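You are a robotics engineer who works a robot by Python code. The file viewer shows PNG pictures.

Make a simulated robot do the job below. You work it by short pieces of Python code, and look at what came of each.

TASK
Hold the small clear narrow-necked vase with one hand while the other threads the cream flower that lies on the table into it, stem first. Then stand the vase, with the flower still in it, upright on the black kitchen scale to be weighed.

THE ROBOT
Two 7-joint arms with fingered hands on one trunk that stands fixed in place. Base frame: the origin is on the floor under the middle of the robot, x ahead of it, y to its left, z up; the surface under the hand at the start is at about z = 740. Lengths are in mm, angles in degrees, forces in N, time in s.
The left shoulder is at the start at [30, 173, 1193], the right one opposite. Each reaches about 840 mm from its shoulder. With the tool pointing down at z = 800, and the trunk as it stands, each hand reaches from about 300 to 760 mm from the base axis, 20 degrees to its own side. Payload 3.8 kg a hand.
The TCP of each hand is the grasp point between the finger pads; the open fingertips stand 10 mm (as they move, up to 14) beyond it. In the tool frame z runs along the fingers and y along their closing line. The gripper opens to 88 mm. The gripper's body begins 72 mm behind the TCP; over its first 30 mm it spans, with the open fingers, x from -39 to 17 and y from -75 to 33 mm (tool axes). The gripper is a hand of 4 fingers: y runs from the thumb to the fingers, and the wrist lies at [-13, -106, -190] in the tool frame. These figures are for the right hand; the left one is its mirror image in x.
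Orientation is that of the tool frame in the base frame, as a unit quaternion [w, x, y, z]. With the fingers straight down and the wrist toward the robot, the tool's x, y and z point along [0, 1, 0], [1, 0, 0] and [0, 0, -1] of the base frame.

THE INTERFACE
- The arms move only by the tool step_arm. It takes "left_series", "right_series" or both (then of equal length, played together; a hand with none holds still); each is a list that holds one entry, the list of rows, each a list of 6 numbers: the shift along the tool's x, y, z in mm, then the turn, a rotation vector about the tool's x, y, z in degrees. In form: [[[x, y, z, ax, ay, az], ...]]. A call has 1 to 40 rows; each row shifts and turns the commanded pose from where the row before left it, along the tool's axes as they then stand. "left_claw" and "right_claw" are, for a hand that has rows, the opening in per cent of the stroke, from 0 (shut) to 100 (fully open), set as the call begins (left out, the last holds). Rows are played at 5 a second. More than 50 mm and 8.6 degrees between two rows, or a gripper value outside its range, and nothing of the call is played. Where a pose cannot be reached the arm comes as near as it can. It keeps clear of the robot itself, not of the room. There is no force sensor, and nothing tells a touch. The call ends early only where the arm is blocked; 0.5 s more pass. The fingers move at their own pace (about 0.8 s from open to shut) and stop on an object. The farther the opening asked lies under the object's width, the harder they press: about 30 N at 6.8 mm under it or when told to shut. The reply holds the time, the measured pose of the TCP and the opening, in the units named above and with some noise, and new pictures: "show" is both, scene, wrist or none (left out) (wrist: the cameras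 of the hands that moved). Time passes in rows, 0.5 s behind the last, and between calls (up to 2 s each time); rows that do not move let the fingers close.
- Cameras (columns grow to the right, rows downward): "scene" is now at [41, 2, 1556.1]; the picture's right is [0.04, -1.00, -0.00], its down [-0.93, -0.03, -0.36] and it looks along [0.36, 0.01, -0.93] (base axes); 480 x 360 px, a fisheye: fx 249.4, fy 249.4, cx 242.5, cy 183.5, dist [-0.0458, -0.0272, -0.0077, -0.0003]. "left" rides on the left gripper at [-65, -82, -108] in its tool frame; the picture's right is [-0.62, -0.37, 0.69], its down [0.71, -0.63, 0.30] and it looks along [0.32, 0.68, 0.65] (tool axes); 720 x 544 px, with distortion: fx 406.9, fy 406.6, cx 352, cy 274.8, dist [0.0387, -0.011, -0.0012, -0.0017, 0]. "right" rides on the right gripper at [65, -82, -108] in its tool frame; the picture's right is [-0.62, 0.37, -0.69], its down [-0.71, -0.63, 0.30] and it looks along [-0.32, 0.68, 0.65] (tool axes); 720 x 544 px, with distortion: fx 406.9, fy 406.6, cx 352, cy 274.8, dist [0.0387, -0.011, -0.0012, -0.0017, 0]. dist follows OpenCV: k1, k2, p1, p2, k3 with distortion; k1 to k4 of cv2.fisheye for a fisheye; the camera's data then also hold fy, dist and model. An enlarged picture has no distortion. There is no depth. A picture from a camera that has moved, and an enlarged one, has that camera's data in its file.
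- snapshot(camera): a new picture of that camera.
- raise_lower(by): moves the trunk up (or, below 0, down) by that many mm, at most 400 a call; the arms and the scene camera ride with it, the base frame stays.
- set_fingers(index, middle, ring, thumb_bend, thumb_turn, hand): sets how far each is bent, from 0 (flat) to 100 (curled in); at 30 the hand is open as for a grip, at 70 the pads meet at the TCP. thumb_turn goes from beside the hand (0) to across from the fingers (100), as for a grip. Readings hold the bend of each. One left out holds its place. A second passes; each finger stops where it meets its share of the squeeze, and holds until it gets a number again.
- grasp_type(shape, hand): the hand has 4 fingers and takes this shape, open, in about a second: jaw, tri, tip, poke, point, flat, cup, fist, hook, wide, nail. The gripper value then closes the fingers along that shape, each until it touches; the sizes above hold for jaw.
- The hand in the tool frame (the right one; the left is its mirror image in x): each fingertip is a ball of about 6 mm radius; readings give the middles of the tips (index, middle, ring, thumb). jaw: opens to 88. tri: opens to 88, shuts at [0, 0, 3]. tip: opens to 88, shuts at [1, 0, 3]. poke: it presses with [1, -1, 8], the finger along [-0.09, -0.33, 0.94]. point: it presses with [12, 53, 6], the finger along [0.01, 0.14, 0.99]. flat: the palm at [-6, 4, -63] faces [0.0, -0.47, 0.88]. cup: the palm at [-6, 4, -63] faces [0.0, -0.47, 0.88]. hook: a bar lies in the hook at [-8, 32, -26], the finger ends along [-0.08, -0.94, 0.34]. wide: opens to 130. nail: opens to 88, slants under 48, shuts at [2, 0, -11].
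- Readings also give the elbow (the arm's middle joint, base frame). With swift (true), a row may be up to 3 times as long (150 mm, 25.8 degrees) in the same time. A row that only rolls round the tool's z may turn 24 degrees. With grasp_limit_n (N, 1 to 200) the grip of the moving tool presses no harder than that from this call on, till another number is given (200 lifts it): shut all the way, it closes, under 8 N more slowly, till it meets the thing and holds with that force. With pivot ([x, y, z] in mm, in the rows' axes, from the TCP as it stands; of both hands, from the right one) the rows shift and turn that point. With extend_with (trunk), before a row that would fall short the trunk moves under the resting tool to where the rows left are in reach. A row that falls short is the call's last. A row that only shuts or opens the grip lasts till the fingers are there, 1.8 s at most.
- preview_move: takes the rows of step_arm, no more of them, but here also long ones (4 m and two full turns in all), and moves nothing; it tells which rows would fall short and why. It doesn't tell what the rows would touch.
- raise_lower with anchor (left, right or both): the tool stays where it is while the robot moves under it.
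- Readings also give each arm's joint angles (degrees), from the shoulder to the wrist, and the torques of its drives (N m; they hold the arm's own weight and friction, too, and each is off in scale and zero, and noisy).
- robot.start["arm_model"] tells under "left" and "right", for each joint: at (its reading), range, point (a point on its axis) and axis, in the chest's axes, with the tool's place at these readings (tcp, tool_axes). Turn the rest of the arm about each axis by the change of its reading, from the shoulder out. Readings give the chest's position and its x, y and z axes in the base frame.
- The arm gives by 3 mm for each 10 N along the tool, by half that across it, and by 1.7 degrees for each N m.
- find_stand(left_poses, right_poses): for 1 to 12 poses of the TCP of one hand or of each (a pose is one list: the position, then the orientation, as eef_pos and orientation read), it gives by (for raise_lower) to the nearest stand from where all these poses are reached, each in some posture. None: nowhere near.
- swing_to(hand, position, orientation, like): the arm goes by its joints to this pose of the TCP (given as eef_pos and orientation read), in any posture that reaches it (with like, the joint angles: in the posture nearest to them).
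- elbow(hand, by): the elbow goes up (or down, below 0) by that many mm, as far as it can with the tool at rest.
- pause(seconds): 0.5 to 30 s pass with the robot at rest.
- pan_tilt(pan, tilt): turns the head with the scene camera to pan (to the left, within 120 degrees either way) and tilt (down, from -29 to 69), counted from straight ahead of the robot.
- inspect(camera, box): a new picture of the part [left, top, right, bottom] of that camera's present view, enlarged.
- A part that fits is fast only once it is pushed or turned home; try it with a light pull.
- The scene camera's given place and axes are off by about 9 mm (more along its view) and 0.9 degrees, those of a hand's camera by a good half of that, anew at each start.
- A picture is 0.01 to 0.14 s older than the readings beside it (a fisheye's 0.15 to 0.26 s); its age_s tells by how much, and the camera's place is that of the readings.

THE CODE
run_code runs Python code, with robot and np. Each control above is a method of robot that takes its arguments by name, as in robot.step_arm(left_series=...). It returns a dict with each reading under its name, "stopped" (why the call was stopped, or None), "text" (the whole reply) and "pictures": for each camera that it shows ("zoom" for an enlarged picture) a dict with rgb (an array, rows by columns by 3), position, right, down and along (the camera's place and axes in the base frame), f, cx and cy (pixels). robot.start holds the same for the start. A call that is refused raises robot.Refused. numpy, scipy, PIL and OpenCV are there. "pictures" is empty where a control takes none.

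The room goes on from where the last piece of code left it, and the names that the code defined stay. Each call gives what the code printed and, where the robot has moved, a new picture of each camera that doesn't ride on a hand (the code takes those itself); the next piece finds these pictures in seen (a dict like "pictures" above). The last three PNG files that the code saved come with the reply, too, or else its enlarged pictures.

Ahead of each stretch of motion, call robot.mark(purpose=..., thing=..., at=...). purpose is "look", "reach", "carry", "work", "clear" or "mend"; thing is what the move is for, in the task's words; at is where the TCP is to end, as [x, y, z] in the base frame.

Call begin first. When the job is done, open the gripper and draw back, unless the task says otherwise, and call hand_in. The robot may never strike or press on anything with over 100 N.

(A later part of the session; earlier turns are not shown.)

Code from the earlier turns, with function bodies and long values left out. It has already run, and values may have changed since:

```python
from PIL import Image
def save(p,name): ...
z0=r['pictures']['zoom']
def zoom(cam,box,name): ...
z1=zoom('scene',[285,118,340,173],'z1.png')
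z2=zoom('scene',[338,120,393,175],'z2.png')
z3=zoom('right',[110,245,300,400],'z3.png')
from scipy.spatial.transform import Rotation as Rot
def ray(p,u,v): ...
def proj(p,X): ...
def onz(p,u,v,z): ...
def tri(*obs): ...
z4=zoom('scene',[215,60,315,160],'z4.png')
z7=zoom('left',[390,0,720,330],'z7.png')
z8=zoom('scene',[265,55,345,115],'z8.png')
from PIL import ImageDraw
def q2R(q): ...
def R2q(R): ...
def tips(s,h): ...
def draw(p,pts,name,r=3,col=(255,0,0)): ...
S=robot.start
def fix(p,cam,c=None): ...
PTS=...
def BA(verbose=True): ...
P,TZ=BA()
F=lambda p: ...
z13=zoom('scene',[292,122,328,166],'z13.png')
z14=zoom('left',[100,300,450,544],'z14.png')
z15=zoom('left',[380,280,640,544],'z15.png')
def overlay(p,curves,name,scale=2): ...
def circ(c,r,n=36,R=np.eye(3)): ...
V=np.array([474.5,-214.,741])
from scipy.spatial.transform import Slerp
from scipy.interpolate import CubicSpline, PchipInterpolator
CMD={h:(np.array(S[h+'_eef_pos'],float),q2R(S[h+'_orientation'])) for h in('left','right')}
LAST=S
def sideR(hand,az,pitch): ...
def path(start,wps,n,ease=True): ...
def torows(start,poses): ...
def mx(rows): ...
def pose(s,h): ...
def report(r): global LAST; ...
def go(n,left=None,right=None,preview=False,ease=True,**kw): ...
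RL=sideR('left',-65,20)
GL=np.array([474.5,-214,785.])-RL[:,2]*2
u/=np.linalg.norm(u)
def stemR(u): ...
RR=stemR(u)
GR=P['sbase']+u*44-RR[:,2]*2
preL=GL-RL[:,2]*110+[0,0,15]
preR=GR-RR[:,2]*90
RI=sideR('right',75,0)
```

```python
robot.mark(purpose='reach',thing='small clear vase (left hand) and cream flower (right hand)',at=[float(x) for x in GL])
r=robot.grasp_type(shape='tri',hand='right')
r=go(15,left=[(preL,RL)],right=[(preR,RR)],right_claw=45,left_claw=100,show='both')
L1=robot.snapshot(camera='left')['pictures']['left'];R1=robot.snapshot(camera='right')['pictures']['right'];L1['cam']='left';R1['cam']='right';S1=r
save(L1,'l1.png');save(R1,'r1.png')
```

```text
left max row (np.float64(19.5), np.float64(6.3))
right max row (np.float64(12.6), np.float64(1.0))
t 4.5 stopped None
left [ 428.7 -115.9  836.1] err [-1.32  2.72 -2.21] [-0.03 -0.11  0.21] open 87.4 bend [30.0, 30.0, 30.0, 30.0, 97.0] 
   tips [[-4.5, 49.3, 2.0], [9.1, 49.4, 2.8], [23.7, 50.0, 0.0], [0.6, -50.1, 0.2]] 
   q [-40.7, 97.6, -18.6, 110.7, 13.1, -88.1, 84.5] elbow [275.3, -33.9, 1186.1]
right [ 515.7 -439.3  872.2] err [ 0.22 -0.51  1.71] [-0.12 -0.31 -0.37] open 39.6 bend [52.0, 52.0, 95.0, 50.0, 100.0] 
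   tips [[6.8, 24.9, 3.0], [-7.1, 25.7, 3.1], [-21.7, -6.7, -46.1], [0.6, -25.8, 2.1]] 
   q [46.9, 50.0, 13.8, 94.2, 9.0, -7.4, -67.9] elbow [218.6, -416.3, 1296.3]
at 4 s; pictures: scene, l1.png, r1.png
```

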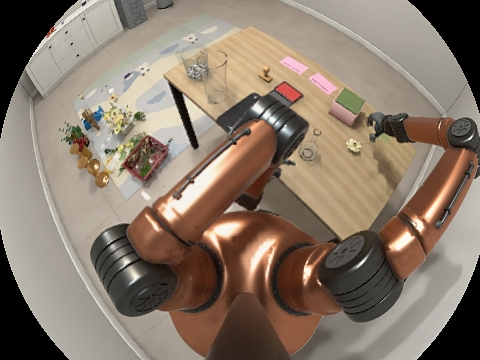

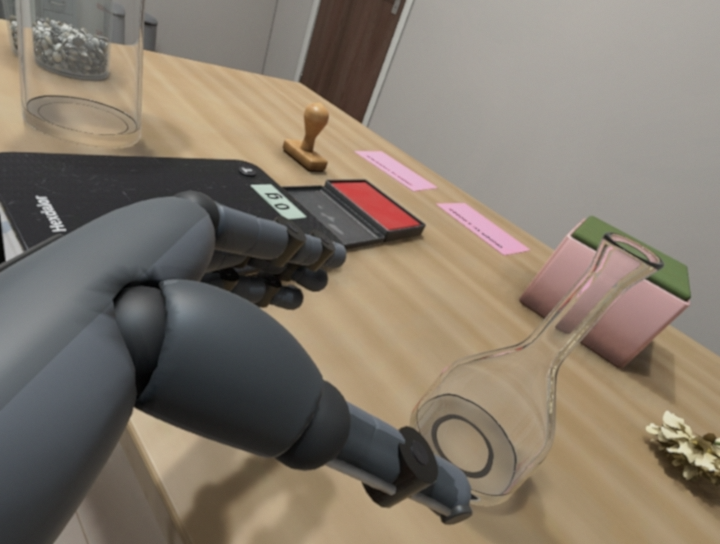

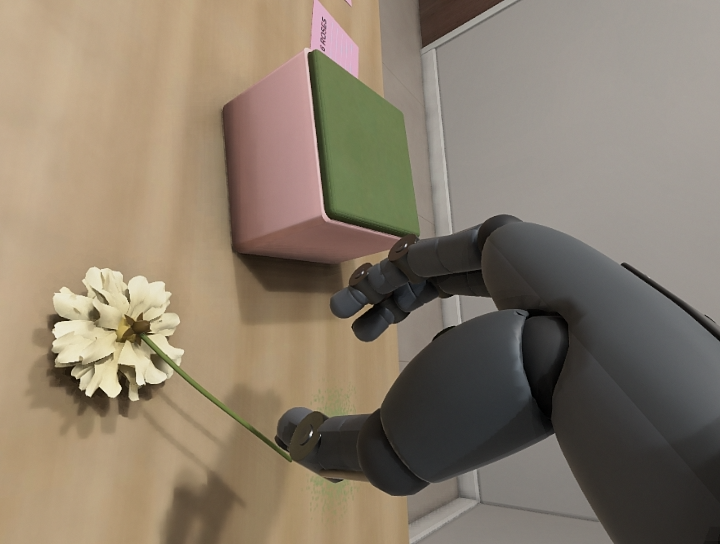

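```python
def zoom(cam,box,name):
    r=robot.inspect(camera=cam,box=box); z=r['pictures']['zoom']; z['cam']=cam; save(z,name); return z
a1=zoom('left',[400,215,690,520],'a1.png')
a2=zoom('right',[35,255,315,480],'a2.png')
a3=zoom('left',[600,390,720,510],'a3.png')
print({k:v for k,v in L1.items() if k!='rgb'}); print(a1['f'],a1['cx'],a1['cy'])
```

```text
{'position': array([320.8, -79.7, 936.9]), 'right': array([ 0.03, -0.94,  0.35]), 'down': array([-0.55, -0.31, -0.78]), 'along': array([ 0.83, -0.17, -0.53]), 'f': 406.9, 'cx': 352.0, 'cy': 274.8, 'fy': 406.6, 'dist': array([ 0.04, -0.01, -0.  , -0.  ,  0.  ]), 'model': 'radial', 'age_s': 0.05, 'cam': 'left'}
734.7 62.3 107.7
at 4 s; pictures: a1.png, a2.png, a3.png
```

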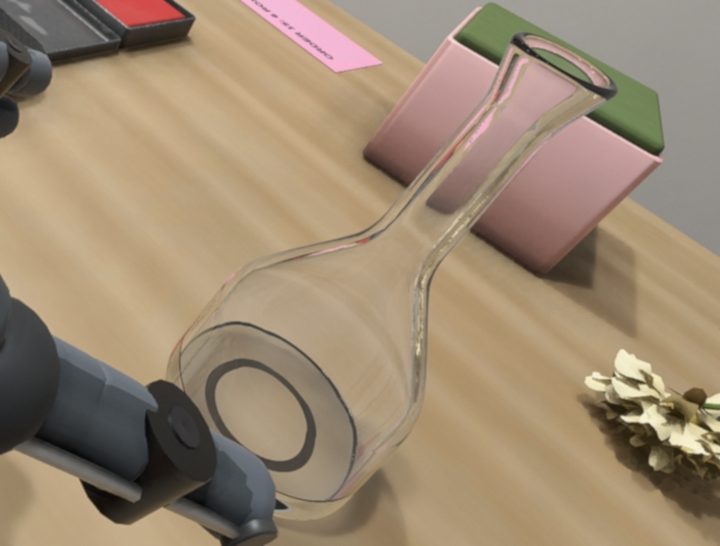

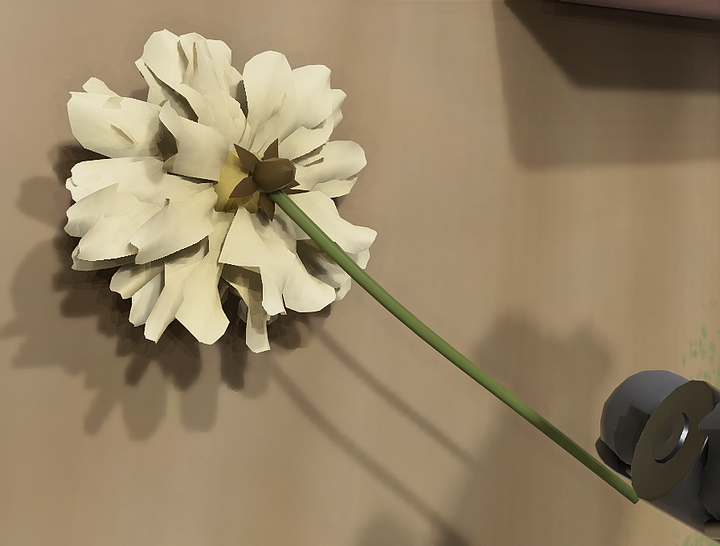

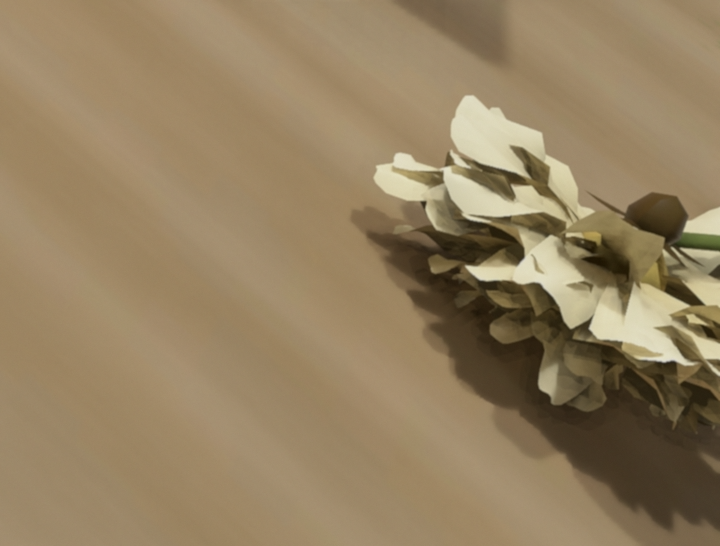

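```python
a4=zoom('left',[230,130,550,270],'a4.png')
a5=zoom('right',[200,0,440,280],'a5.png')
a6=zoom('scene',[190,35,330,135],'a6.png')
```

```text
at 4 s; pictures: a4.png, a5.png, a6.png
```

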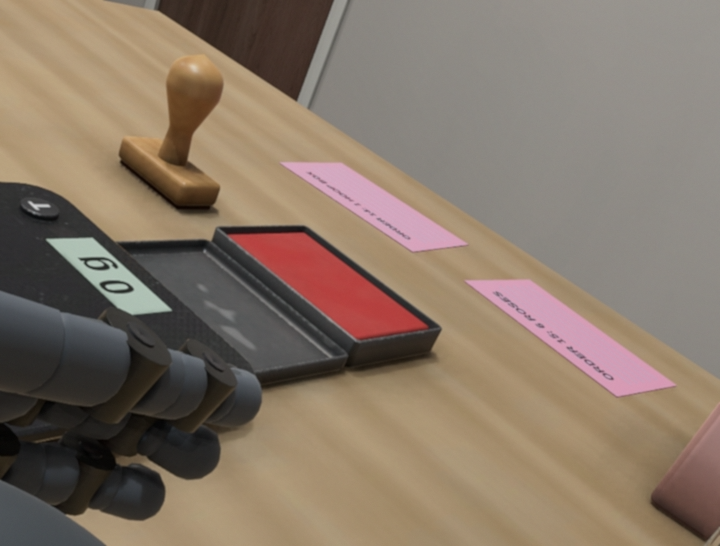

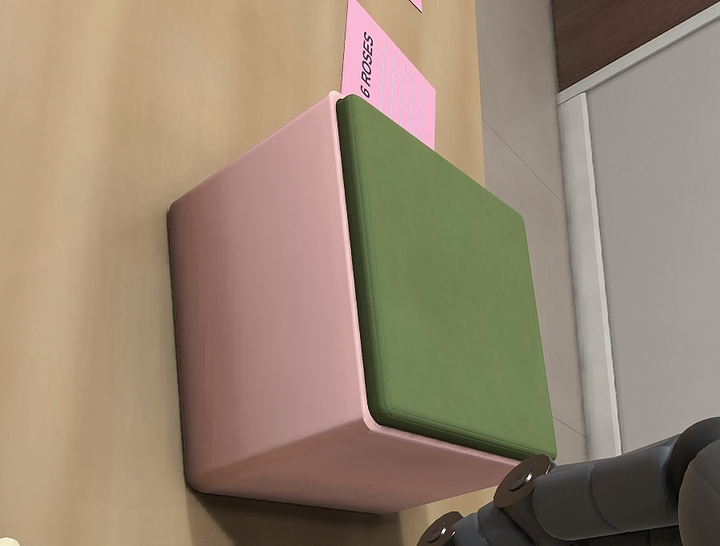

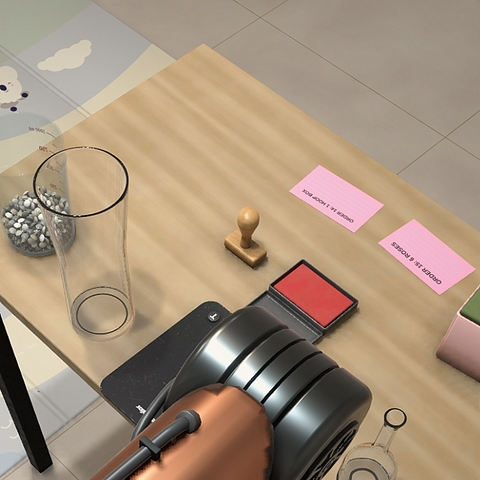

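```python
PTS['c14nr'][0].extend([(a4,412,252),(a6,353,232)])
PTS['c14fr'][0].extend([(a4,468,245),(a6,383,205)])
PTS['c15nl'][0].extend([(a4,466,281),(a6,378,244)])
PTS['c15fl'][0].extend([(a4,527,279),(a6,413,219),(a5,435,90)])
PTS['c15nr'][0].extend([(a4,618,397),(a6,441,295),(a1,336,72)])
PTS['c15fr']=([(a4,677,386),(a6,475,267),(z8,398,273)],'T')
PTS['c14nl']=([(a4,280,163),(a6,289,190),(z7,200,213)],'T')
PTS['rfr'][0].extend([(a4,429,326)])
PTS['T']=([(a4,39,206),(z15,220,88),(a6,214,317)],None)
PTS['dfr']=([(a4,171,311),(z15,408,65),(z4,261,259)],None)
PTS['dnl']=([(a4,46,238),(z15,267,117)],None)
PTS['tip'][0].append((a2,636,500))
PTS['sbase'][0].append((a2,274,194))
PTS['calyx']=([(z3,254,217),(a2,274,174),(a3,656,217),(z2,130,239)],None)
PTS['mouth']=([(a1,564,65),(z13,295,158),(a6,395,418)],None)
PTS['foot']=([(a1,260,414),(z13,212,322)],None)
for k in ('gnl','gfl','gfr','gnr'): PTS.pop(k)
P,TZ=BA()
d=P['tip']-P['sbase'];print(d,np.linalg.norm(d),np.degrees(np.arcsin(d[2]/np.linalg.norm(d))))
```

```text
{'scene': array([-2.59,  2.27,  9.43, -0.26, -0.63,  0.54]), 'left': array([-1.  ,  0.53,  3.47, -0.27, -0.08,  0.35]), 'right': array([ 1.43, -4.69, -0.18,  0.16, -0.24,  0.13])} table 739.8390667330182 1.7226008165457056 cost 14.714982157870079
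c14nr [ 898.91 -227.45  740.13] [2.89 0.8  1.74] [[-0.5, -0.1], [-0.6, -0.7], [-0.0, -0.0], [0.4, 1.0]]
c14fr [ 956.52 -277.15  740.15] [3.18 0.78 1.75] [[0.0, 0.7], [-0.0, 0.2], [-0.6, 0.3], [-0.3, -0.8], [0.6, -0.0]]
c15nl [ 880.36 -262.63  740.2 ] [2.79 0.77 1.74] [[0.5, 1.0], [0.8, 0.4], [-1.6, -0.1], [-0.3, -1.3]]
c15fl [ 929.31 -320.05  740.08] [3.07 0.72 1.73] [[-0.2, -0.1], [0.2, 0.7], [-0.6, 0.4], [1.6, 0.3], [0.3, -0.3], [1.4, -0.8]]
c15nr [ 782.85 -344.45  740.17] [2.34 0.99 1.73] [[-0.1, -0.8], [0.5, 0.3], [-0.6, 0.3], [-1.6, 0.0], [-0.1, 0.6]]
rfr [ 753.76 -215.9   754.67] [2.1  0.71 1.75] [[-0.6, -0.5], [-0.4, -0.4], [-0.1, -1.0], [0.7, 1.6]]
rnr [ 708.87 -172.38  755.02] [2.05 0.81 2.31] [[0.2, -0.1], [0.2, -0.0], [-0.6, 0.1]]
rfl [ 828.68 -146.14  750.18] [12.55  1.59 13.23] [[0.2, 0.1], [-0.1, -0.4]]
tip [ 524.94 -516.63  787.02] [1.98 2.03 2.76] [[-0.7, 0.1], [-0.3, 0.6], [0.7, -0.1]]
sbase [ 512.11 -410.71  771.67] [2.11 1.3  3.65] [[-0.3, -0.4], [0.5, -0.3], [-0.5, 0.5]]
floor [2083.38 -749.13   -0.04] [9.19 4.54 2.99] [[-1.0, -0.1], [0.6, -0.5]]
c15fr [ 832.95 -402.94  740.12] [2.97 1.39 1.75] [[-0.3, -1.2], [0.9, 1.7], [0.1, -0.2]]
c14nl [ 983.83 -132.09  740.13] [3.58 1.24 1.75] [[-0.7, -0.7], [-0.3, 0.8], [0.4, -0.9]]
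T [718.57 -17.86 762.45] [1.98 1.19 1.73] [[0.8, 0.6], [-0.7, 0.8], [0.0, -0.6]]
dfr [667.25 -86.43 760.09] [1.62 0.9  1.6 ] [[0.9, 0.3], [-0.8, 0.3], [-0.0, 0.7]]
dnl [692.19 -27.42 761.29] [1.79 1.12 1.66] [[0.3, 0.2], [-0.3, 0.2]]
calyx [ 515.11 -407.74  770.74] [1.28 0.95 1.44] [[0.7, -0.6], [-0.3, -0.5], [0.2, 1.0], [0.3, -0.1]]
mouth [ 473.21 -213.28  891.37] [1.53 1.2  1.06] [[-0.2, -0.3], [0.3, 0.7], [0.1, -0.1]]
foot [ 471.31 -211.66  748.52] [2.68 2.22 3.56] [[0.1, 0.2], [-0.3, -0.5]]
[[3.6, 2.5], [-4.5, -3.3], [-9.1, 0.2], [-4.0, -6.6], [1.3, -13.7], [6.1, -4.1], [3.6, 0.6], [-1.2, -0.9], [-0.8, 1.1], [0.0, -1.2]]
[  12.83 -105.92   15.35] 107.79218230155621 8.184778315902042
at 4 s; pictures: none, as the robot has not moved
```

```python
V=np.array([473.,-213.,740.])
def prof(p,u,v,V=V):
    o,d=ray(F(p),u,v); # nearest approach to the vertical axis
    t=-((o-V)[:2]@d[:2])/(d[:2]@d[:2]);X=o+t*d;n=np.array([-d[1],d[0]]);n/=np.linalg.norm(n)
    return round(X[2]-V[2],1),round((X-V)[:2]@n,1)
print('left side',[prof(a1,*x) for x in [(513,38),(490,95),(440,160),(378,226),(310,245),(245,265),(205,310),(172,355)]])
print('right side',[prof(a1,*x) for x in [(616,95),(556,137),(490,205),(433,275),(427,340),(415,425),(375,475),(340,508)]])
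print('inner neck',[prof(a1,*x) for x in [(502,100),(455,160),(540,130),(480,195)]])
overlay(a1,[circ(V+[0,0,h],r) for h,r in [(1,30),(12,34),(25,35),(45,35),(80,11),(125,9),(151,13)]],'o.png',1)
# stem curve: intersect the right camera's rays with the scene camera's curve
sc=[(137,243),(175,239),(225,231),(275,222.5),(326,214)]
sc=np.array(sc);ss=[np.array([np.interp(t,sc[:,0],sc[:,0]),np.interp(t,sc[:,0],sc[:,1])]) for t in np.arange(137,327,1.)]
for uv in [(320,237),(380,292),(440,345),(500,392),(570,446)]:
    best=min(((tri((F(a2),*uv),(F(z2),*s))) for s in ss),key=lambda x:x[1][0]);X=best[0]
    s=(X-P['sbase'])@d/np.linalg.norm(d);print(X,round(s,1),X-(P['sbase']+s*d/np.linalg.norm(d)))
print('petal edges',[(onz(F(a2),*uv,z)-P['sbase'])@d/np.linalg.norm(d) for uv in [(376,233),(345,297),(333,300)] for z in (760,770)])
print('stem dia',10.5/a2['f']*np.linalg.norm(a2['position']-P['sbase']))
```

```text
left side [(np.float64(151.0), np.float64(11.9)), (np.float64(136.8), np.float64(7.9)), (np.float64(115.7), np.float64(7.2)), (np.float64(89.6), np.float64(8.6)), (np.float64(71.6), np.float64(19.7)), (np.float64(52.6), np.float64(31.3)), (np.float64(28.3), np.float64(33.4)), (np.float64(2.9), np.float64(33.8))]
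right side [(np.float64(151.6), np.float64(-12.0)), (np.float64(136.7), np.float64(-8.9)), (np.float64(113.5), np.float64(-8.4)), (np.float64(87.9), np.float64(-9.7)), (np.float64(71.6), np.float64(-19.4)), (np.float64(49.5), np.float64(-31.9)), (np.float64(26.6), np.float64(-34.3)), (np.float64(7.1), np.float64(-34.6))]
inner neck [(np.float64(137.2), np.float64(5.1)), (np.float64(118.0), np.float64(4.5)), (np.float64(136.0), np.float64(-5.4)), (np.float64(114.1), np.float64(-5.2))]
[ 514.32 -423.7   770.44] 12.9 [ 0.68 -0.36 -3.06]
[ 514.69 -439.53  774.88] 29.1 [-0.88 -0.24 -0.93]
[ 514.31 -454.45  781.76] 44.7 [-3.12  0.16  3.72]
[ 517.5  -472.07  782.84] 62.5 [-2.05  0.08  2.27]
[ 522.47 -495.35  782.74] 86.0 [ 0.13 -0.15 -1.17]
petal edges [np.float64(24.026273465951807), np.float64(21.523628621315464), np.float64(27.86006572439461), np.float64(25.174394061760385), np.float64(26.196446557080428), np.float64(23.59019675719411)]
stem dia 2.3098096209213397
at 4 s; pictures: o.png
```

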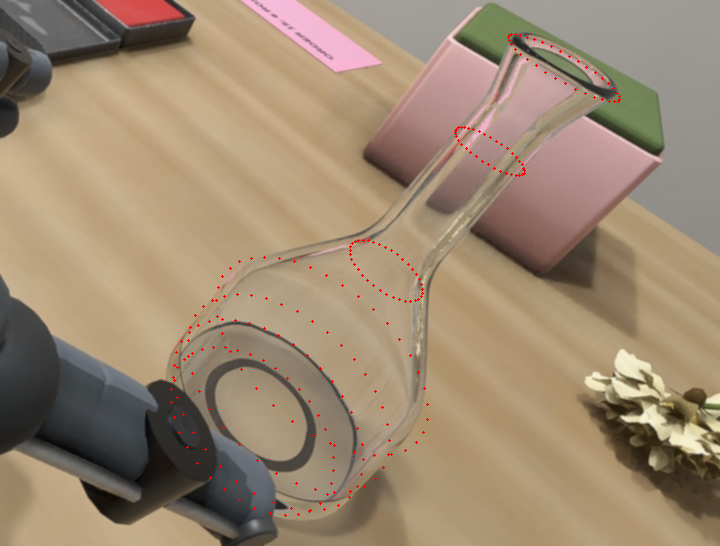

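```python
from scipy.ndimage import map_coordinates, gaussian_filter
def trace(p,a,b,score,n=25,w=14):
    a=np.array(a,float);b=np.array(b,float);t=(b-a)/np.linalg.norm(b-a);nn=np.array([-t[1],t[0]]);out=[]
    for s in np.linspace(0,1,n):
        o=np.arange(-w,w+.01,.25);c=a+s*(b-a)
        v=np.mean([map_coordinates(score,(c[None]+k*t+o[:,None]*nn)[:,::-1].T,order=1,mode='nearest') for k in (-2,0,2)],0)
        v=v-np.linspace(v[:6].mean(),v[-6:].mean(),len(v));ww=np.clip(v-0.5*v.max(),0,None)
        out.append(c+nn*(ww@o)/ww.sum())
    return np.array(out)
def green(p): x=p['rgb'].astype(float);return gaussian_filter(x[...,1]-x[...,0],0.7)
def dark(p): return -gaussian_filter(p['rgb'].astype(float).mean(2),1.0)
stem=trace(a2,(285,203),(625,491),green(a2),n=30,w=24)
shA=trace(z3,(335,368),(578,532),dark(z3),n=16,w=14)
shA2=trace(z2,(190,267),(314,256),dark(z2),n=12,w=7)
shB=trace(z2,(190,286),(324,279),dark(z2),n=12,w=7)
def onT(p,uvs): return np.array([onz(F(p),u,v,740) for u,v in uvs])
for nm,p,sh,tipuv in (('A',z3,shA,(585,537)),('A2',z2,shA2,(318,256)),('B',z2,shB,(328,279))):
    W=onT(p,sh);l=P['tip']-onz(F(p),*tipuv,740);l/=np.linalg.norm(l);print(nm,'light',l)
    res=[]
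    for w in W:
        best=None
        for i in range(len(stem)-1):
            for f in np.linspace(0,1,10):
                o,dd=ray(F(a2),*(stem[i]*(1-f)+stem[i+1]*f));nn=np.cross(dd,l);e=abs((w-o)@nn)/np.linalg.norm(nn)
                if best is None or e<best[0]:
                    t=np.linalg.lstsq(np.stack([dd,-l],1),w-o,rcond=None)[0];best=(e,o+dd*t[0])
        res.append(best[1])
    print(np.array(res).T.round(1))
```

```text
A light [-0.01  0.43  0.9 ]
[[ 513.6  514.   514.4  515.1  515.8  516.7  517.6  518.4  519.3  520.1
   520.8  521.5  522.4  523.   523.7  524.9]
 [-435.5 -440.4 -445.3 -450.1 -455.3 -460.3 -465.8 -470.8 -476.1 -481.4
  -486.6 -491.8 -497.5 -502.8 -508.3 -513.2]
 [ 775.5  776.3  777.2  777.7  778.3  778.6  779.2  780.   780.6  781.2
   782.2  783.3  784.   785.3  786.5  785.9]]
A2 light [0.01 0.42 0.91]
[[ 514.8  515.6  516.6  517.8  518.9  519.9  521.   522.2  522.8  523.6
   524.5  525.8]
 [-441.8 -448.6 -455.4 -462.3 -468.9 -475.5 -482.2 -489.1 -495.4 -501.9
  -508.4 -514.6]
 [ 774.7  775.7  776.3  776.5  777.4  778.6  779.2  779.9  781.6  783.2
   784.4  784.3]]
B light [0.3  0.45 0.84]
[[ 514.1  514.6  515.4  516.6  517.8  519.   520.1  521.   522.   522.9
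   523.8  524.9]
 [-437.6 -444.2 -451.1 -458.6 -465.7 -472.8 -480.1 -486.8 -493.6 -500.6
  -507.4 -513.2]
 [ 774.9  776.2  777.2  778.   778.7  779.5  780.6  781.9  782.8  784.3
   785.7  785.9]]
at 4 s; pictures: none, as the robot has not moved
```

```python
ERR={h:pose(LAST,h)[0]-CMD[h][0] for h in CMD}
GL=V+[0,0,36]+RL[:,2]*[1,1,0]*1.0
u=np.array([0.14,-0.98,0.135]);u/=np.linalg.norm(u);RR=stemR(u)
SP=np.array([515.3,-452,777.6]);GR=SP-RR[:,2]*2.0
robot.mark(purpose='reach',thing='small clear vase (left hand) and cream flower (right hand)',at=[float(x) for x in GL])
r=go(11,left=[(GL-ERR['left'],RL)],right=[(GR-ERR['right'],RR)],right_claw=30,show='both');S2=r
L2=r['pictures']['left'];R2=r['pictures']['right'];L2['cam']='left';R2['cam']='right'
save(L2,'l2.png');save(R2,'r2.png');print(GL,GR)
```

```text
left max row (np.float64(14.4), np.float64(0.0))
right max row (np.float64(10.9), np.float64(0.3))
t 7.1 stopped None
left [ 473.6 -216.2  778. ] err [-1.12  0.37 -0.21] [ 0.03 -0.15  0.13] open 87.4 bend [30.0, 30.0, 30.0, 30.0, 97.0] 
   tips [[-4.5, 49.3, 2.0], [9.1, 49.4, 2.8], [23.7, 50.0, 0.0], [0.6, -50.1, 0.2]] 
   q [-40.7, 109.4, -14.0, 78.6, 18.7, -69.3, 74.6] elbow [258.2, -47.4, 1123.3]
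right [ 515.8 -450.4  778.4] err [0.75 0.82 0.53] [-0.12 -0.03 -0.08] open 25.8 bend [58.0, 59.0, 95.0, 59.0, 100.0] 
   tips [[7.7, 19.4, 4.0], [-7.5, 19.2, 3.1], [-21.7, -6.7, -46.1], [0.9, -20.5, 1.9]] 
   q [54.3, 66.5, 19.8, 80.0, 0.3, -4.8, -70.6] elbow [221.0, -437.4, 1199.8]
[ 473.4  -213.85  776.  ] [ 515.26 -451.73  779.58]
at 7 s; pictures: scene, l2.png, r2.png
```

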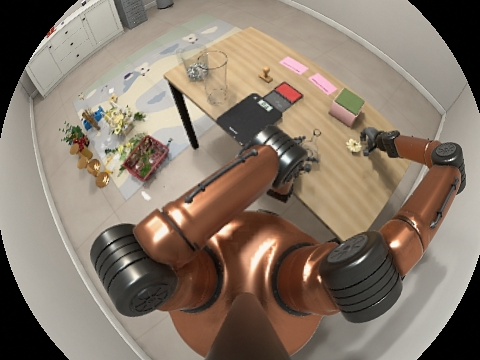

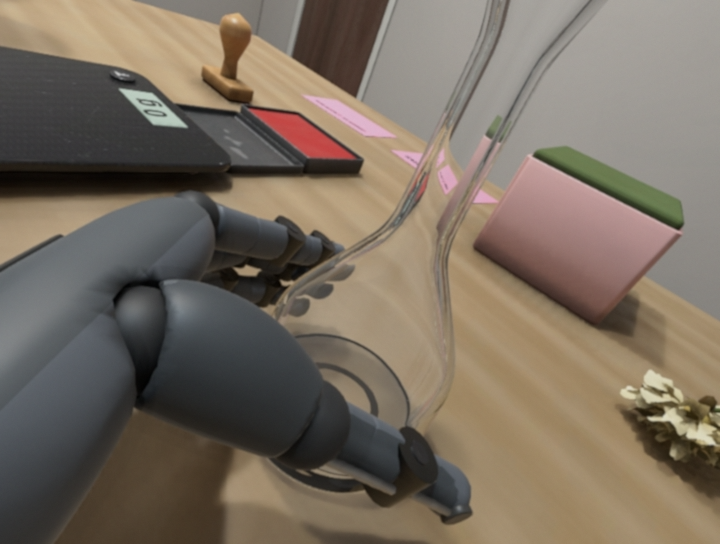

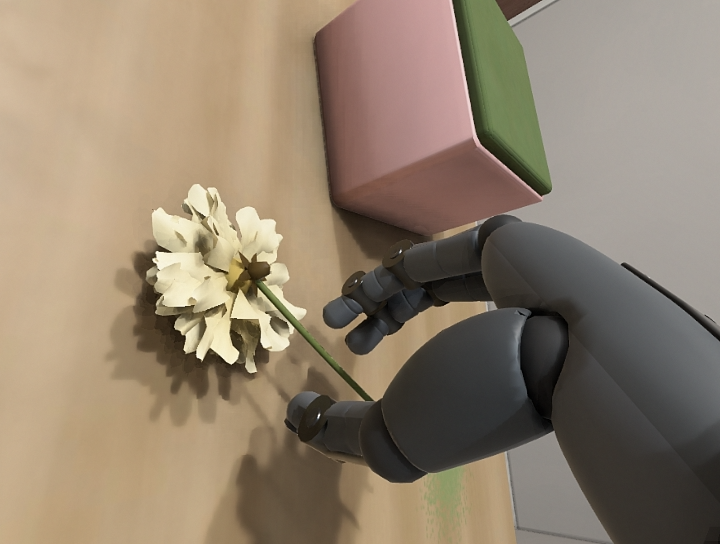

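```python
b1=zoom('right',[220,240,400,440],'b1.png')
stem3=np.array([P['sbase'],[513.6,-435.5,775.3],[515.3,-452,777.6],[517.8,-466,779.2],[520.8,-487,782],P['tip']])
overlay(b1,[stem3,tips(S2,'right')],'b1o.png',1)
overlay(L2,[circ(V+[0,0,h],r) for h,r in [(1,30),(12,34),(45,31),(85,10),(115,8)]]+[tips(S2,'left')],'l2o.png',1)
p,R=pose(S2,'right');print((stem3-p)@R)
b2=zoom('scene',[335,115,395,170],'b2.png')
print(proj(F(b1),stem3),proj(F(b1),tips(S2,'right')))
```

```text
[[ 40.37   1.9    1.2 ]
 [ 15.34  -0.09   1.  ]
 [ -1.39  -0.72   1.  ]
 [-15.69  -0.2    1.37]
 [-37.08  -0.17   1.5 ]
 [-67.4   -0.22   0.64]]
[[221.58 108.65]
 [349.56 256.03]
 [430.35 343.39]
 [496.1  407.63]
 [587.25 500.38]
 [709.34 619.44]] [[431.55 197.82]
 [500.2  267.36]
 [819.12 436.13]
 [348.68 460.24]]
at 7 s; pictures: b1o.png, l2o.png, b2.png
```

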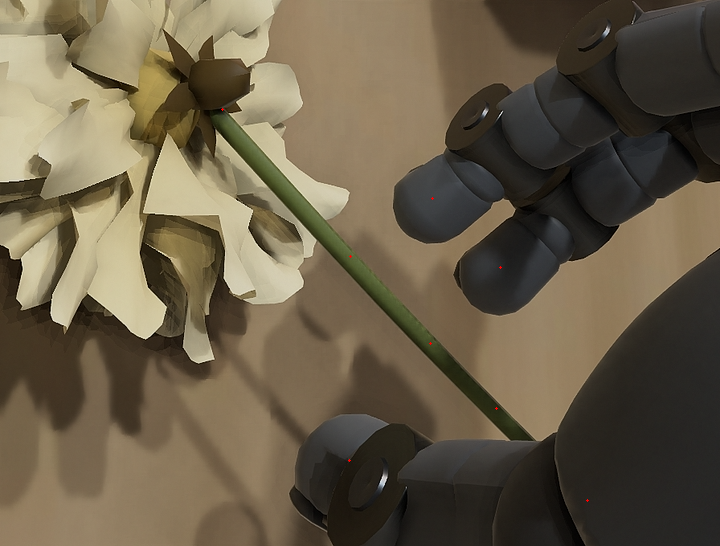

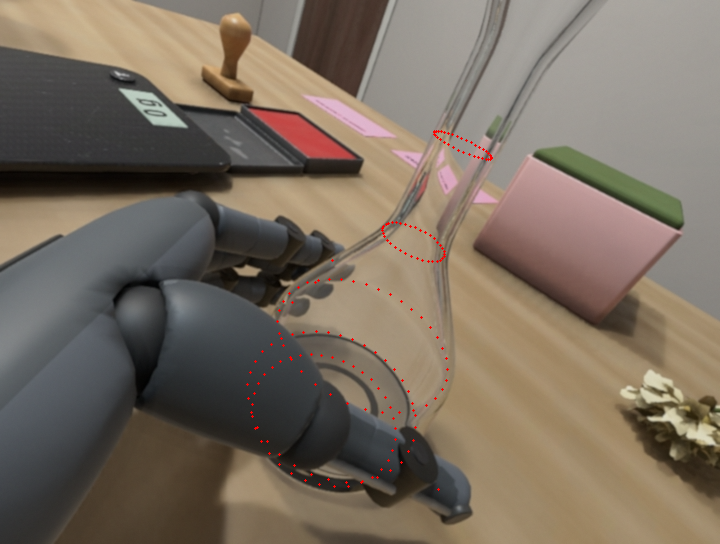

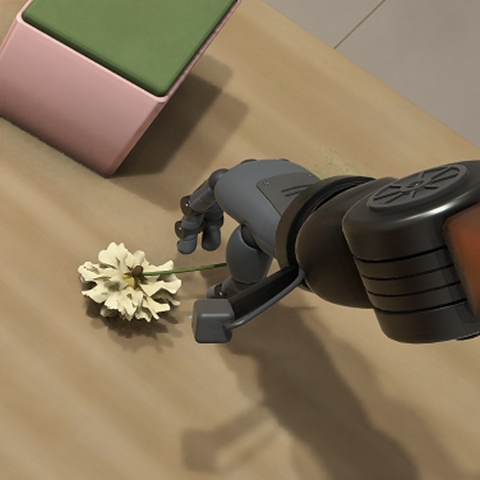

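```python
robot.mark(purpose='reach',thing='grip the vase (left) and the flower stem (right)',at=[float(x) for x in GL])
r=go(6,left=[(CMD['left'][0]+[-0.5,1.2,-1.5],RL)],right=[(CMD['right'][0]-RR[:,2]*0.8,RR)],left_claw=0,right_claw=0,grasp_limit_n=14,show='both');S3=r
L3=r['pictures']['left'];R3=r['pictures']['right'];L3['cam']='left';R3['cam']='right'
save(L3,'l3.png');save(R3,'r3.png')
```

```text
left max row (np.float64(0.4), np.float64(0.0))
right max row (np.float64(0.2), np.float64(0.0))
t 9.6 stopped None
left [ 473.7 -216.1  778. ] err [-0.52 -0.73  1.29] [ 0.05 -0.24 -0.  ] open 58.1 bend [44.0, 43.0, 42.0, 45.0, 99.0] 
   tips [[-4.6, 33.5, 4.2], [9.1, 36.1, 3.2], [22.7, 36.7, 0.1], [-1.4, -35.5, 2.6]] 
   q [-40.6, 109.6, -14.1, 78.5, 18.6, -69.4, 74.6] elbow [256.6, -45.2, 1124.2]
right [ 514.4 -451.4  779. ] err [-0.63 -0.29  0.33] [-0.03 -0.11 -0.16] open 0.1 bend [72.0, 72.0, 100.0, 72.0, 100.0] 
   tips [[5.0, -0.8, 1.6], [-8.1, 0.8, 1.9], [-21.2, -5.3, -54.5], [1.6, -1.4, 0.8]] 
   q [54.3, 66.4, 19.8, 80.3, 0.3, -5.0, -70.6] elbow [223.0, -437.3, 1202.0]
at 10 s; pictures: scene, l3.png, r3.png
```

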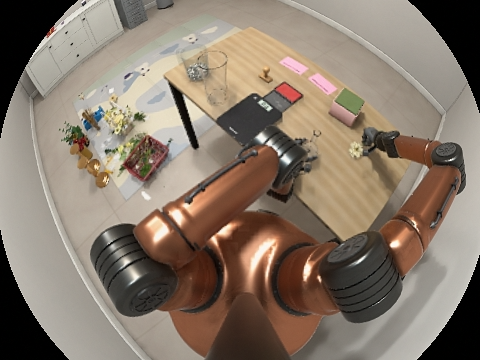

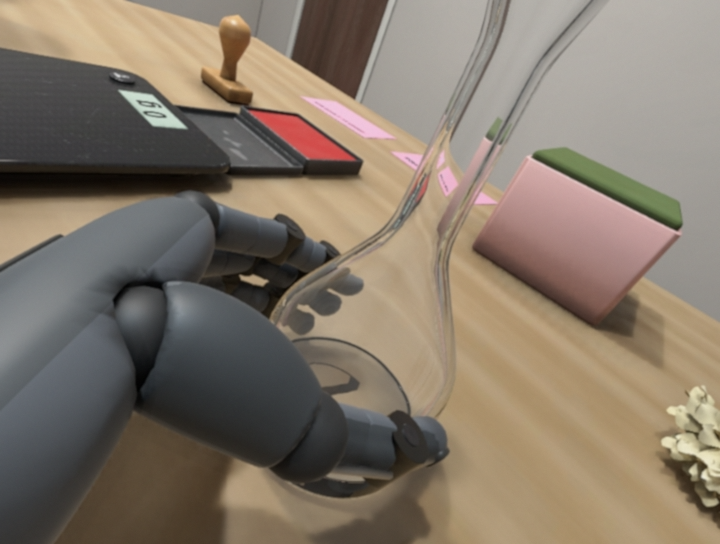

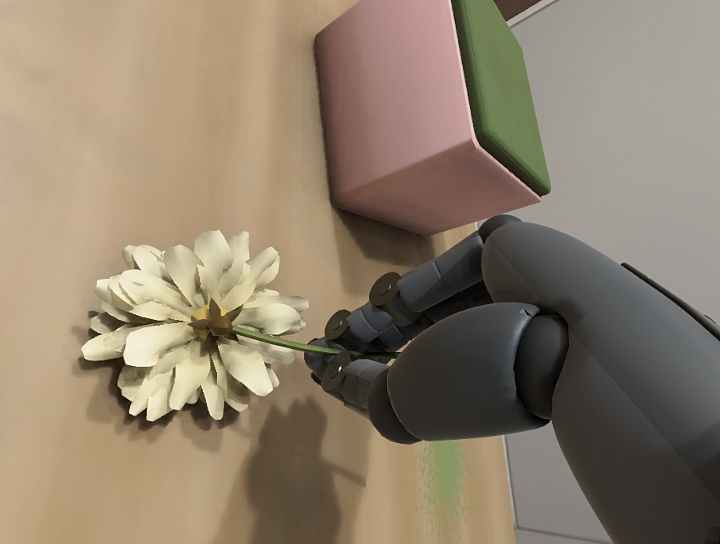

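```python
c1=zoom('right',[210,270,430,430],'c1.png')
c2=zoom('scene',[340,122,392,170],'c2.png')
c3=zoom('left',[620,370,720,520],'c3.png')
print(r['text'])
```

```text
t: 9.6
left_eef_pos: [473.7, -216.1, 778.0]
left_orientation: [0.485, 0.441, 0.69, -0.307]
left_opening: 58.1
left_shape: jaw
left_bend: [44.0, 43.0, 42.0, 45.0, 99.0]
left_fingertips: [[-4.6, 33.5, 4.2], [9.1, 36.1, 3.2], [22.7, 36.7, 0.1], [-1.4, -35.5, 2.6]]
left_joint angles: [-40.6, 109.6, -14.1, 78.5, 18.6, -69.4, 74.6]
left_joint torques: [-2.98, -14.46, 0.11, -1.28, -0.02, -0.15, 0.08]
left_elbow: [256.6, -45.2, 1124.2]
right_eef_pos: [514.4, -451.4, 779.0]
right_orientation: [0.052, 0.655, 0.753, -0.044]
right_opening: 0.1
right_shape: tri
right_bend: [72.0, 72.0, 100.0, 72.0, 100.0]
right_fingertips: [[5.0, -0.8, 1.6], [-8.1, 0.8, 1.9], [-21.2, -5.3, -54.5], [1.6, -1.4, 0.8]]
right_joint angles: [54.3, 66.4, 19.8, 80.3, 0.3, -5.0, -70.6]
right_joint torques: [-4.11, -16.14, 4.44, -2.09, -0.11, -0.31, 0.12]
right_elbow: [223.0, -437.3, 1202.0]
left joints allow a turn about the tool's z of: [40.0, -200.0]
right joints allow a turn about the tool's z of: [140.0, -60.0]
trunk travel left (down, up): [-200.0, 390.0]
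chest position: [-0.6, -0.2, 1192.1]
chest axes: [[1.0, 0.0, -0.0001], [0.0, 1.0, 0.0002], [0.0001, -0.0002, 1.0]]
head pan, tilt: [2.1, 68.8]
at 10 s; pictures: c1.png, c2.png, c3.png
```

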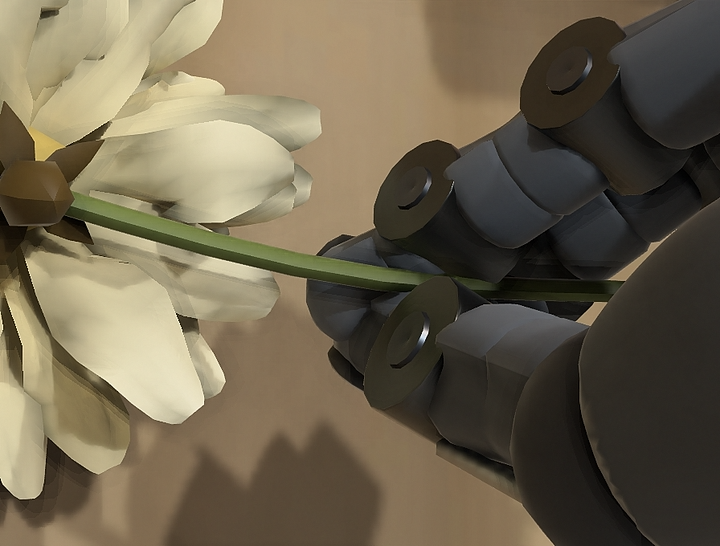

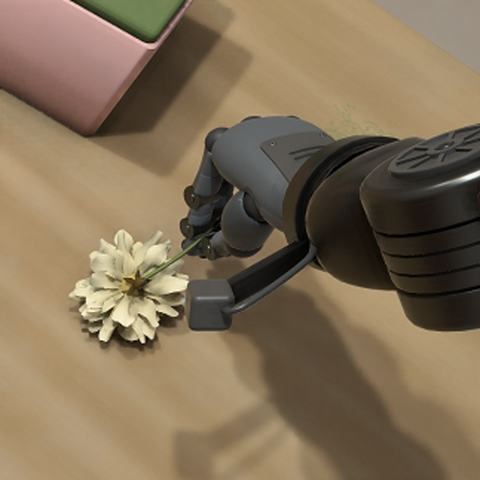

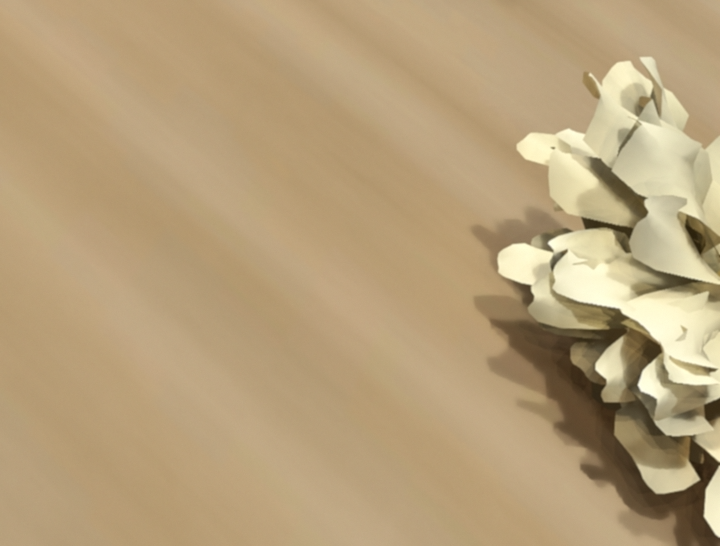

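```python
p,R=pose(S3,'right')
C,e=tri((F(c1),32,194),(F(c2),133,284));print('calyx',C,e,(C-p)@R)
B,e=tri((F(c1),74,205),(F(c2),143,279));print('base',B,e,(B-p)@R)
for uv in [(200,243),(310,267),(420,281),(520,290),(615,291)]:
    o,d=ray(F(c1),*uv);o=(o-p)@R;d=d@R
    print(uv,[ (o+d*(z-o[2])/d[2]).round(1) for z in (0,-5,-10,-15,-20)])
for uv in [(165,264),(190,248),(210,231)]:
    o,d=ray(F(c2),*uv);o=(o-p)@R;d=d@R
    print('scene',uv,[ (o+d*(z-o[2])/d[2]).round(1) for z in (0,-5,-10,-15,-20)])
c4=zoom('right',[290,310,390,410],'c4.png')
overlay(c4,[tips(S3,'right')],'c4.png',1)
c5=zoom('scene',[355,135,380,160],'c5.png')
```

```text
calyx [ 498.18 -416.74  757.48] [0.1, 0.1] [ 39.16 -11.3   16.33]
base [ 495.99 -417.84  766.62] [0.3, 0.3] [ 37.13 -13.61   7.38]
(200, 243) [array([ 26.9, -11.7,   0. ]), array([ 28.7, -14.7,  -5. ]), array([ 30.6, -17.7, -10. ]), array([ 32.4, -20.8, -15. ]), array([ 34.3, -23.8, -20. ])]
(310, 267) [array([15.2, -4.6,  0. ]), array([17.6, -8. , -5. ]), array([ 20. , -11.3, -10. ]), array([ 22.3, -14.7, -15. ]), array([ 24.7, -18. , -20. ])]
(420, 281) [array([2.5, 4.4, 0. ]), array([ 5.5,  0.6, -5. ]), array([  8.4,  -3.1, -10. ]), array([ 11.4,  -6.9, -15. ]), array([ 14.3, -10.6, -20. ])]
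(520, 290) [array([-10.5,  14.2,   0. ]), array([-7., 10., -5.]), array([ -3.4,   5.8, -10. ]), array([  0.1,   1.6, -15. ]), array([  3.7,  -2.6, -20. ])]
(615, 291) [array([-24.3,  25.8,   0. ]), array([-20.1,  21.1,  -5. ]), array([-16. ,  16.4, -10. ]), array([-11.8,  11.6, -15. ]), array([ -7.6,   6.9, -20. ])]
scene (165, 264) [array([26.3, -9.7,  0. ]), array([ 28.6, -12.1,  -5. ]), array([ 30.9, -14.5, -10. ]), array([ 33.2, -16.8, -15. ]), array([ 35.5, -19.2, -20. ])]
scene (190, 248) [array([10.6, -2.4,  0. ]), array([13. , -4.8, -5. ]), array([ 15.4,  -7.2, -10. ]), array([ 17.7,  -9.6, -15. ]), array([ 20.1, -12. , -20. ])]
scene (210, 231) [array([-2.8,  6.1,  0. ]), array([-0.3,  3.6, -5. ]), array([  2.2,   1.2, -10. ]), array([  4.6,  -1.3, -15. ]), array([  7.1,  -3.8, -20. ])]
at 10 s; pictures: c4.png, c5.png
```

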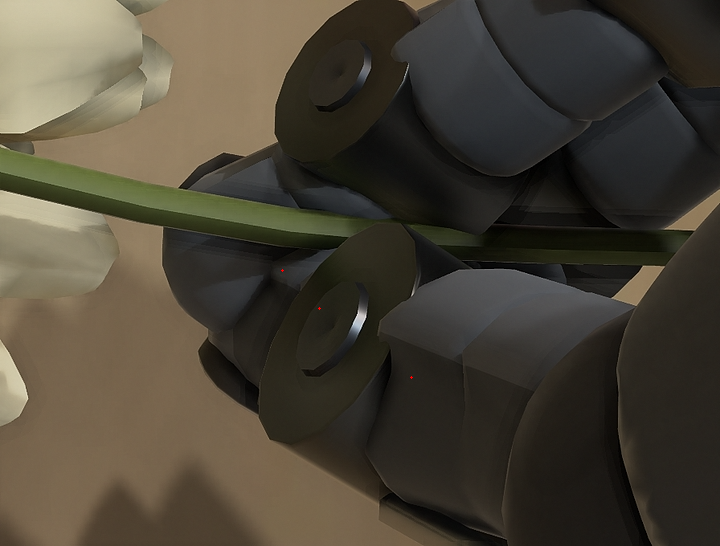

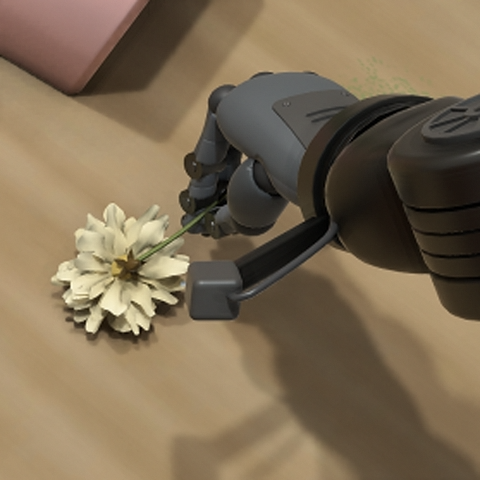

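```python
robot.mark(purpose='mend',thing='cream flower: let the stem settle back between the fingertips',at=[float(x) for x in CMD['right'][0]])
r=robot.step_arm(right_series=[[[0]*6]*5],right_claw=28,grasp_limit_n=5,show='both');report(r);S4=r
R4=r['pictures']['right'];R4['cam']='right';save(R4,'r4.png')
R4b=robot.snapshot(camera='right')['pictures']['right'];R4b['cam']='right';save(R4b,'r4b.png')
d2=zoom('scene',[340,122,392,170],'d2.png')
```

```text
t 11.5 stopped None
left [ 473.6 -215.8  778.1] err [-0.62 -0.43  1.39] [ 0.18 -0.32 -0.03] open 58.1 bend [44.0, 43.0, 42.0, 45.0, 99.0] 
   tips [[-4.6, 33.5, 4.2], [9.1, 36.1, 3.2], [22.7, 36.7, 0.1], [-0.7, -35.2, 3.2]] 
   q [-40.6, 109.5, -14.1, 78.6, 18.7, -69.5, 74.6] elbow [257.4, -47.5, 1124.3]
right [ 514.3 -451.5  779.2] err [-0.73 -0.39  0.53] [-0.03 -0.11 -0.16] open 25.0 bend [59.0, 59.0, 95.0, 58.0, 100.0] 
   tips [[8.2, 18.2, 2.5], [-7.3, 17.5, 3.6], [-21.4, -6.1, -47.6], [0.1, -18.6, 2.2]] 
   q [54.3, 66.3, 19.8, 80.3, 0.3, -5.0, -70.6] elbow [223.0, -437.3, 1202.0]
at 12 s; pictures: scene, r4.png, r4b.png, d2.png
```

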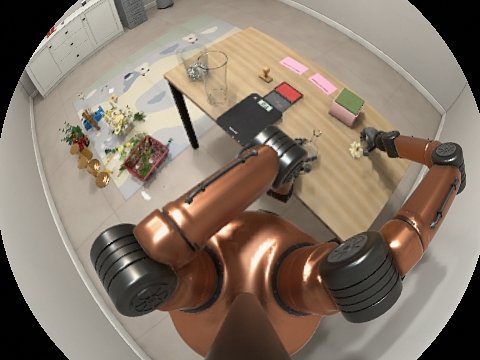

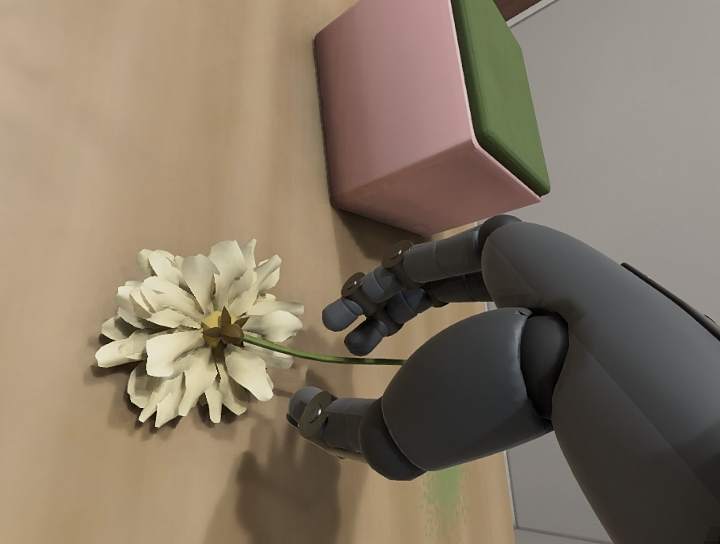

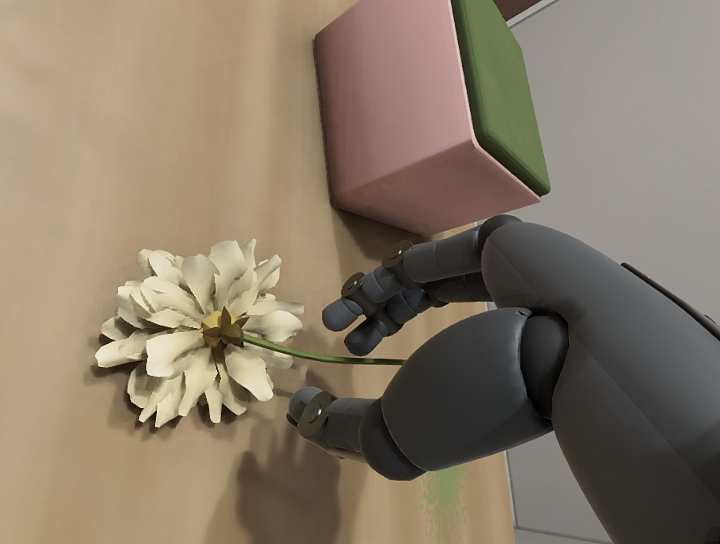

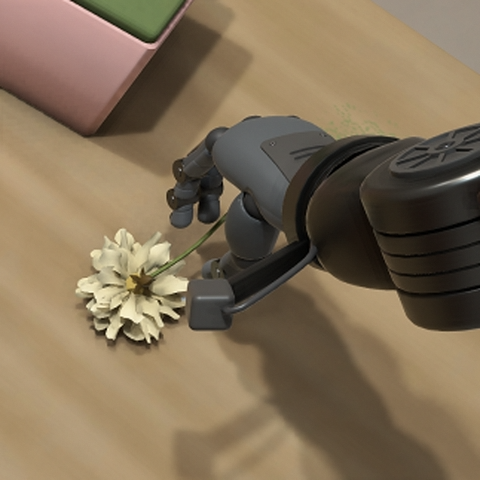

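```python
d1=zoom('right',[85,225,425,465],'d1.png')
d3=zoom('right',[200,300,420,420],'d3.png')
d4=zoom('left',[620,370,720,520],'d4.png')
```

```text
at 12 s; pictures: d1.png, d3.png, d4.png
```

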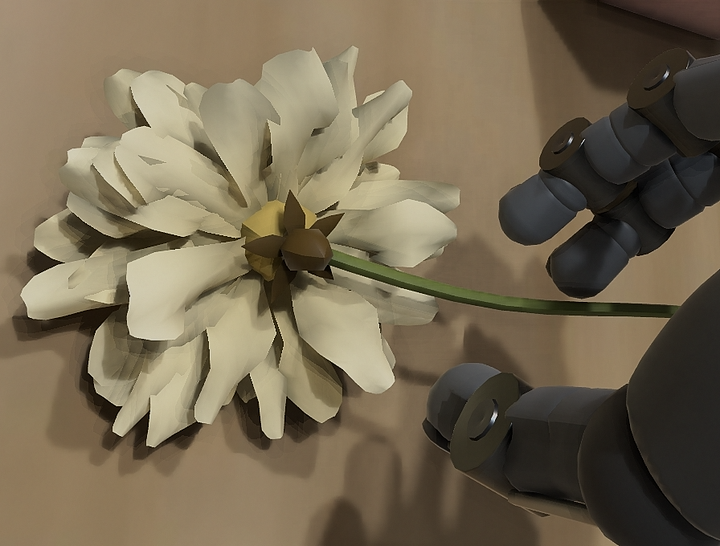

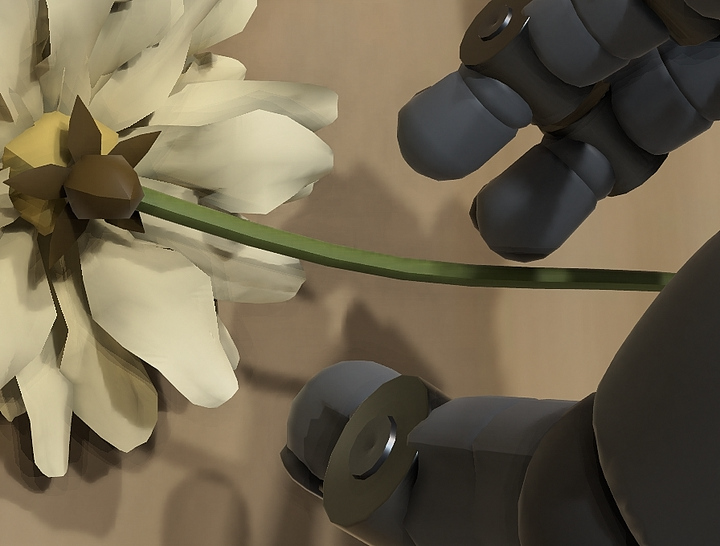

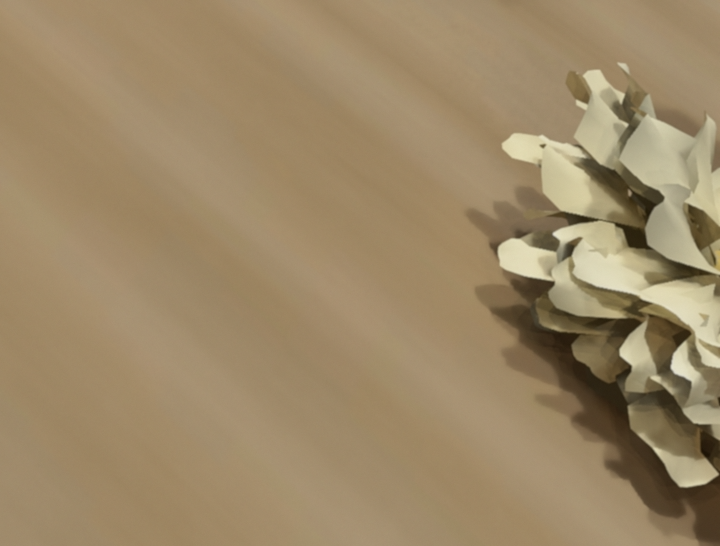

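```python
d5=zoom('scene',[352,132,378,158],'d5.png')
p,R=pose(S4,'right')
def curve3(pa,ca,pb,cb):
    cb=np.array(cb,float);s=np.r_[0,np.cumsum(np.linalg.norm(np.diff(cb,axis=0),axis=1))];t=np.linspace(0,s[-1],400)
    cbi=np.stack([np.interp(t,s,cb[:,0]),np.interp(t,s,cb[:,1])],1);Fa,Fb=F(pa),F(pb)
    rb=[ray(Fb,*c) for c in cbi];ob=rb[0][0];db=np.array([x[1] for x in rb]);out=[]
    for uv in ca:
        o,d=ray(Fa,*uv);n=np.cross(d,db);e=np.abs(n@(ob-o))/np.linalg.norm(n,axis=1);i=e.argmin()
        tt=np.linalg.lstsq(np.stack([d,-db[i]],1),ob-o,rcond=None)[0];out.append(np.r_[o+d*tt[0],e[i]])
    return np.array(out)
ca=trace(d3,(150,200),(660,281),green(d3),n=12,w=45);print(ca.T)
overlay(d5,[tips(S4,'right')],'d5o.png',2)
cb=trace(d5,(132,281),(223,208),green(d5),n=12,w=16);print(cb.T)
c=curve3(d3,ca,d5,cb);print(c);print((c[:,:3]-p)@R)
print(tri((F(d3),102,186),(F(d2),141,280)))
```

```text
[[150.1  195.34 240.55 286.16 331.65 377.8  424.21 470.79 517.87 565.31
  612.68 660.12]
 [199.34 213.79 228.41 240.52 253.4  262.11 269.19 275.16 278.02 278.62
  279.65 280.25]]
[[135.62 139.14 150.17 161.12 165.74 167.48 186.05 191.25 191.41 202.72
  211.4  226.07]
 [285.51 272.95 269.75 266.46 255.26 240.48 246.68 236.22 219.47 216.62
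  210.49 211.83]]
[[ 537.09 -445.69  706.39    0.01]
 [ 536.55 -449.32  714.91    0.08]
 [ 570.94 -475.38  674.08    0.02]
 [ 549.88 -465.46  712.1     0.02]
 [ 605.21 -508.17  649.84    0.08]
 [ 595.08 -504.84  674.22    0.04]
 [ 567.14 -487.24  717.38    1.04]
 [ 545.62 -473.19  749.77    5.93]
 [ 527.43 -460.5   776.08    9.06]
 [ 513.46 -450.38  795.95   11.11]
 [ 502.78 -442.66  810.84   12.65]
 [ 494.48 -436.6   822.31   13.8 ]]
[[ 12.47  23.24  71.82]
 [  7.82  22.22  63.86]
 [-16.92  52.58 108.52]
 [ -9.46  33.17  69.09]
 [-50.5   81.93 137.65]
 [-49.15  72.41 112.84]
 [-33.91  47.26  67.14]
 [-21.58  27.96  32.72]
 [-10.2   11.75   4.57]
 [ -1.06  -0.64 -16.76]
 [  5.96 -10.12 -32.77]
 [ 11.48 -17.48 -45.12]]
(array([ 500.76, -421.9 ,  757.  ]), [0.4, 0.4])
at 12 s; pictures: d5.png, d5o.png
```

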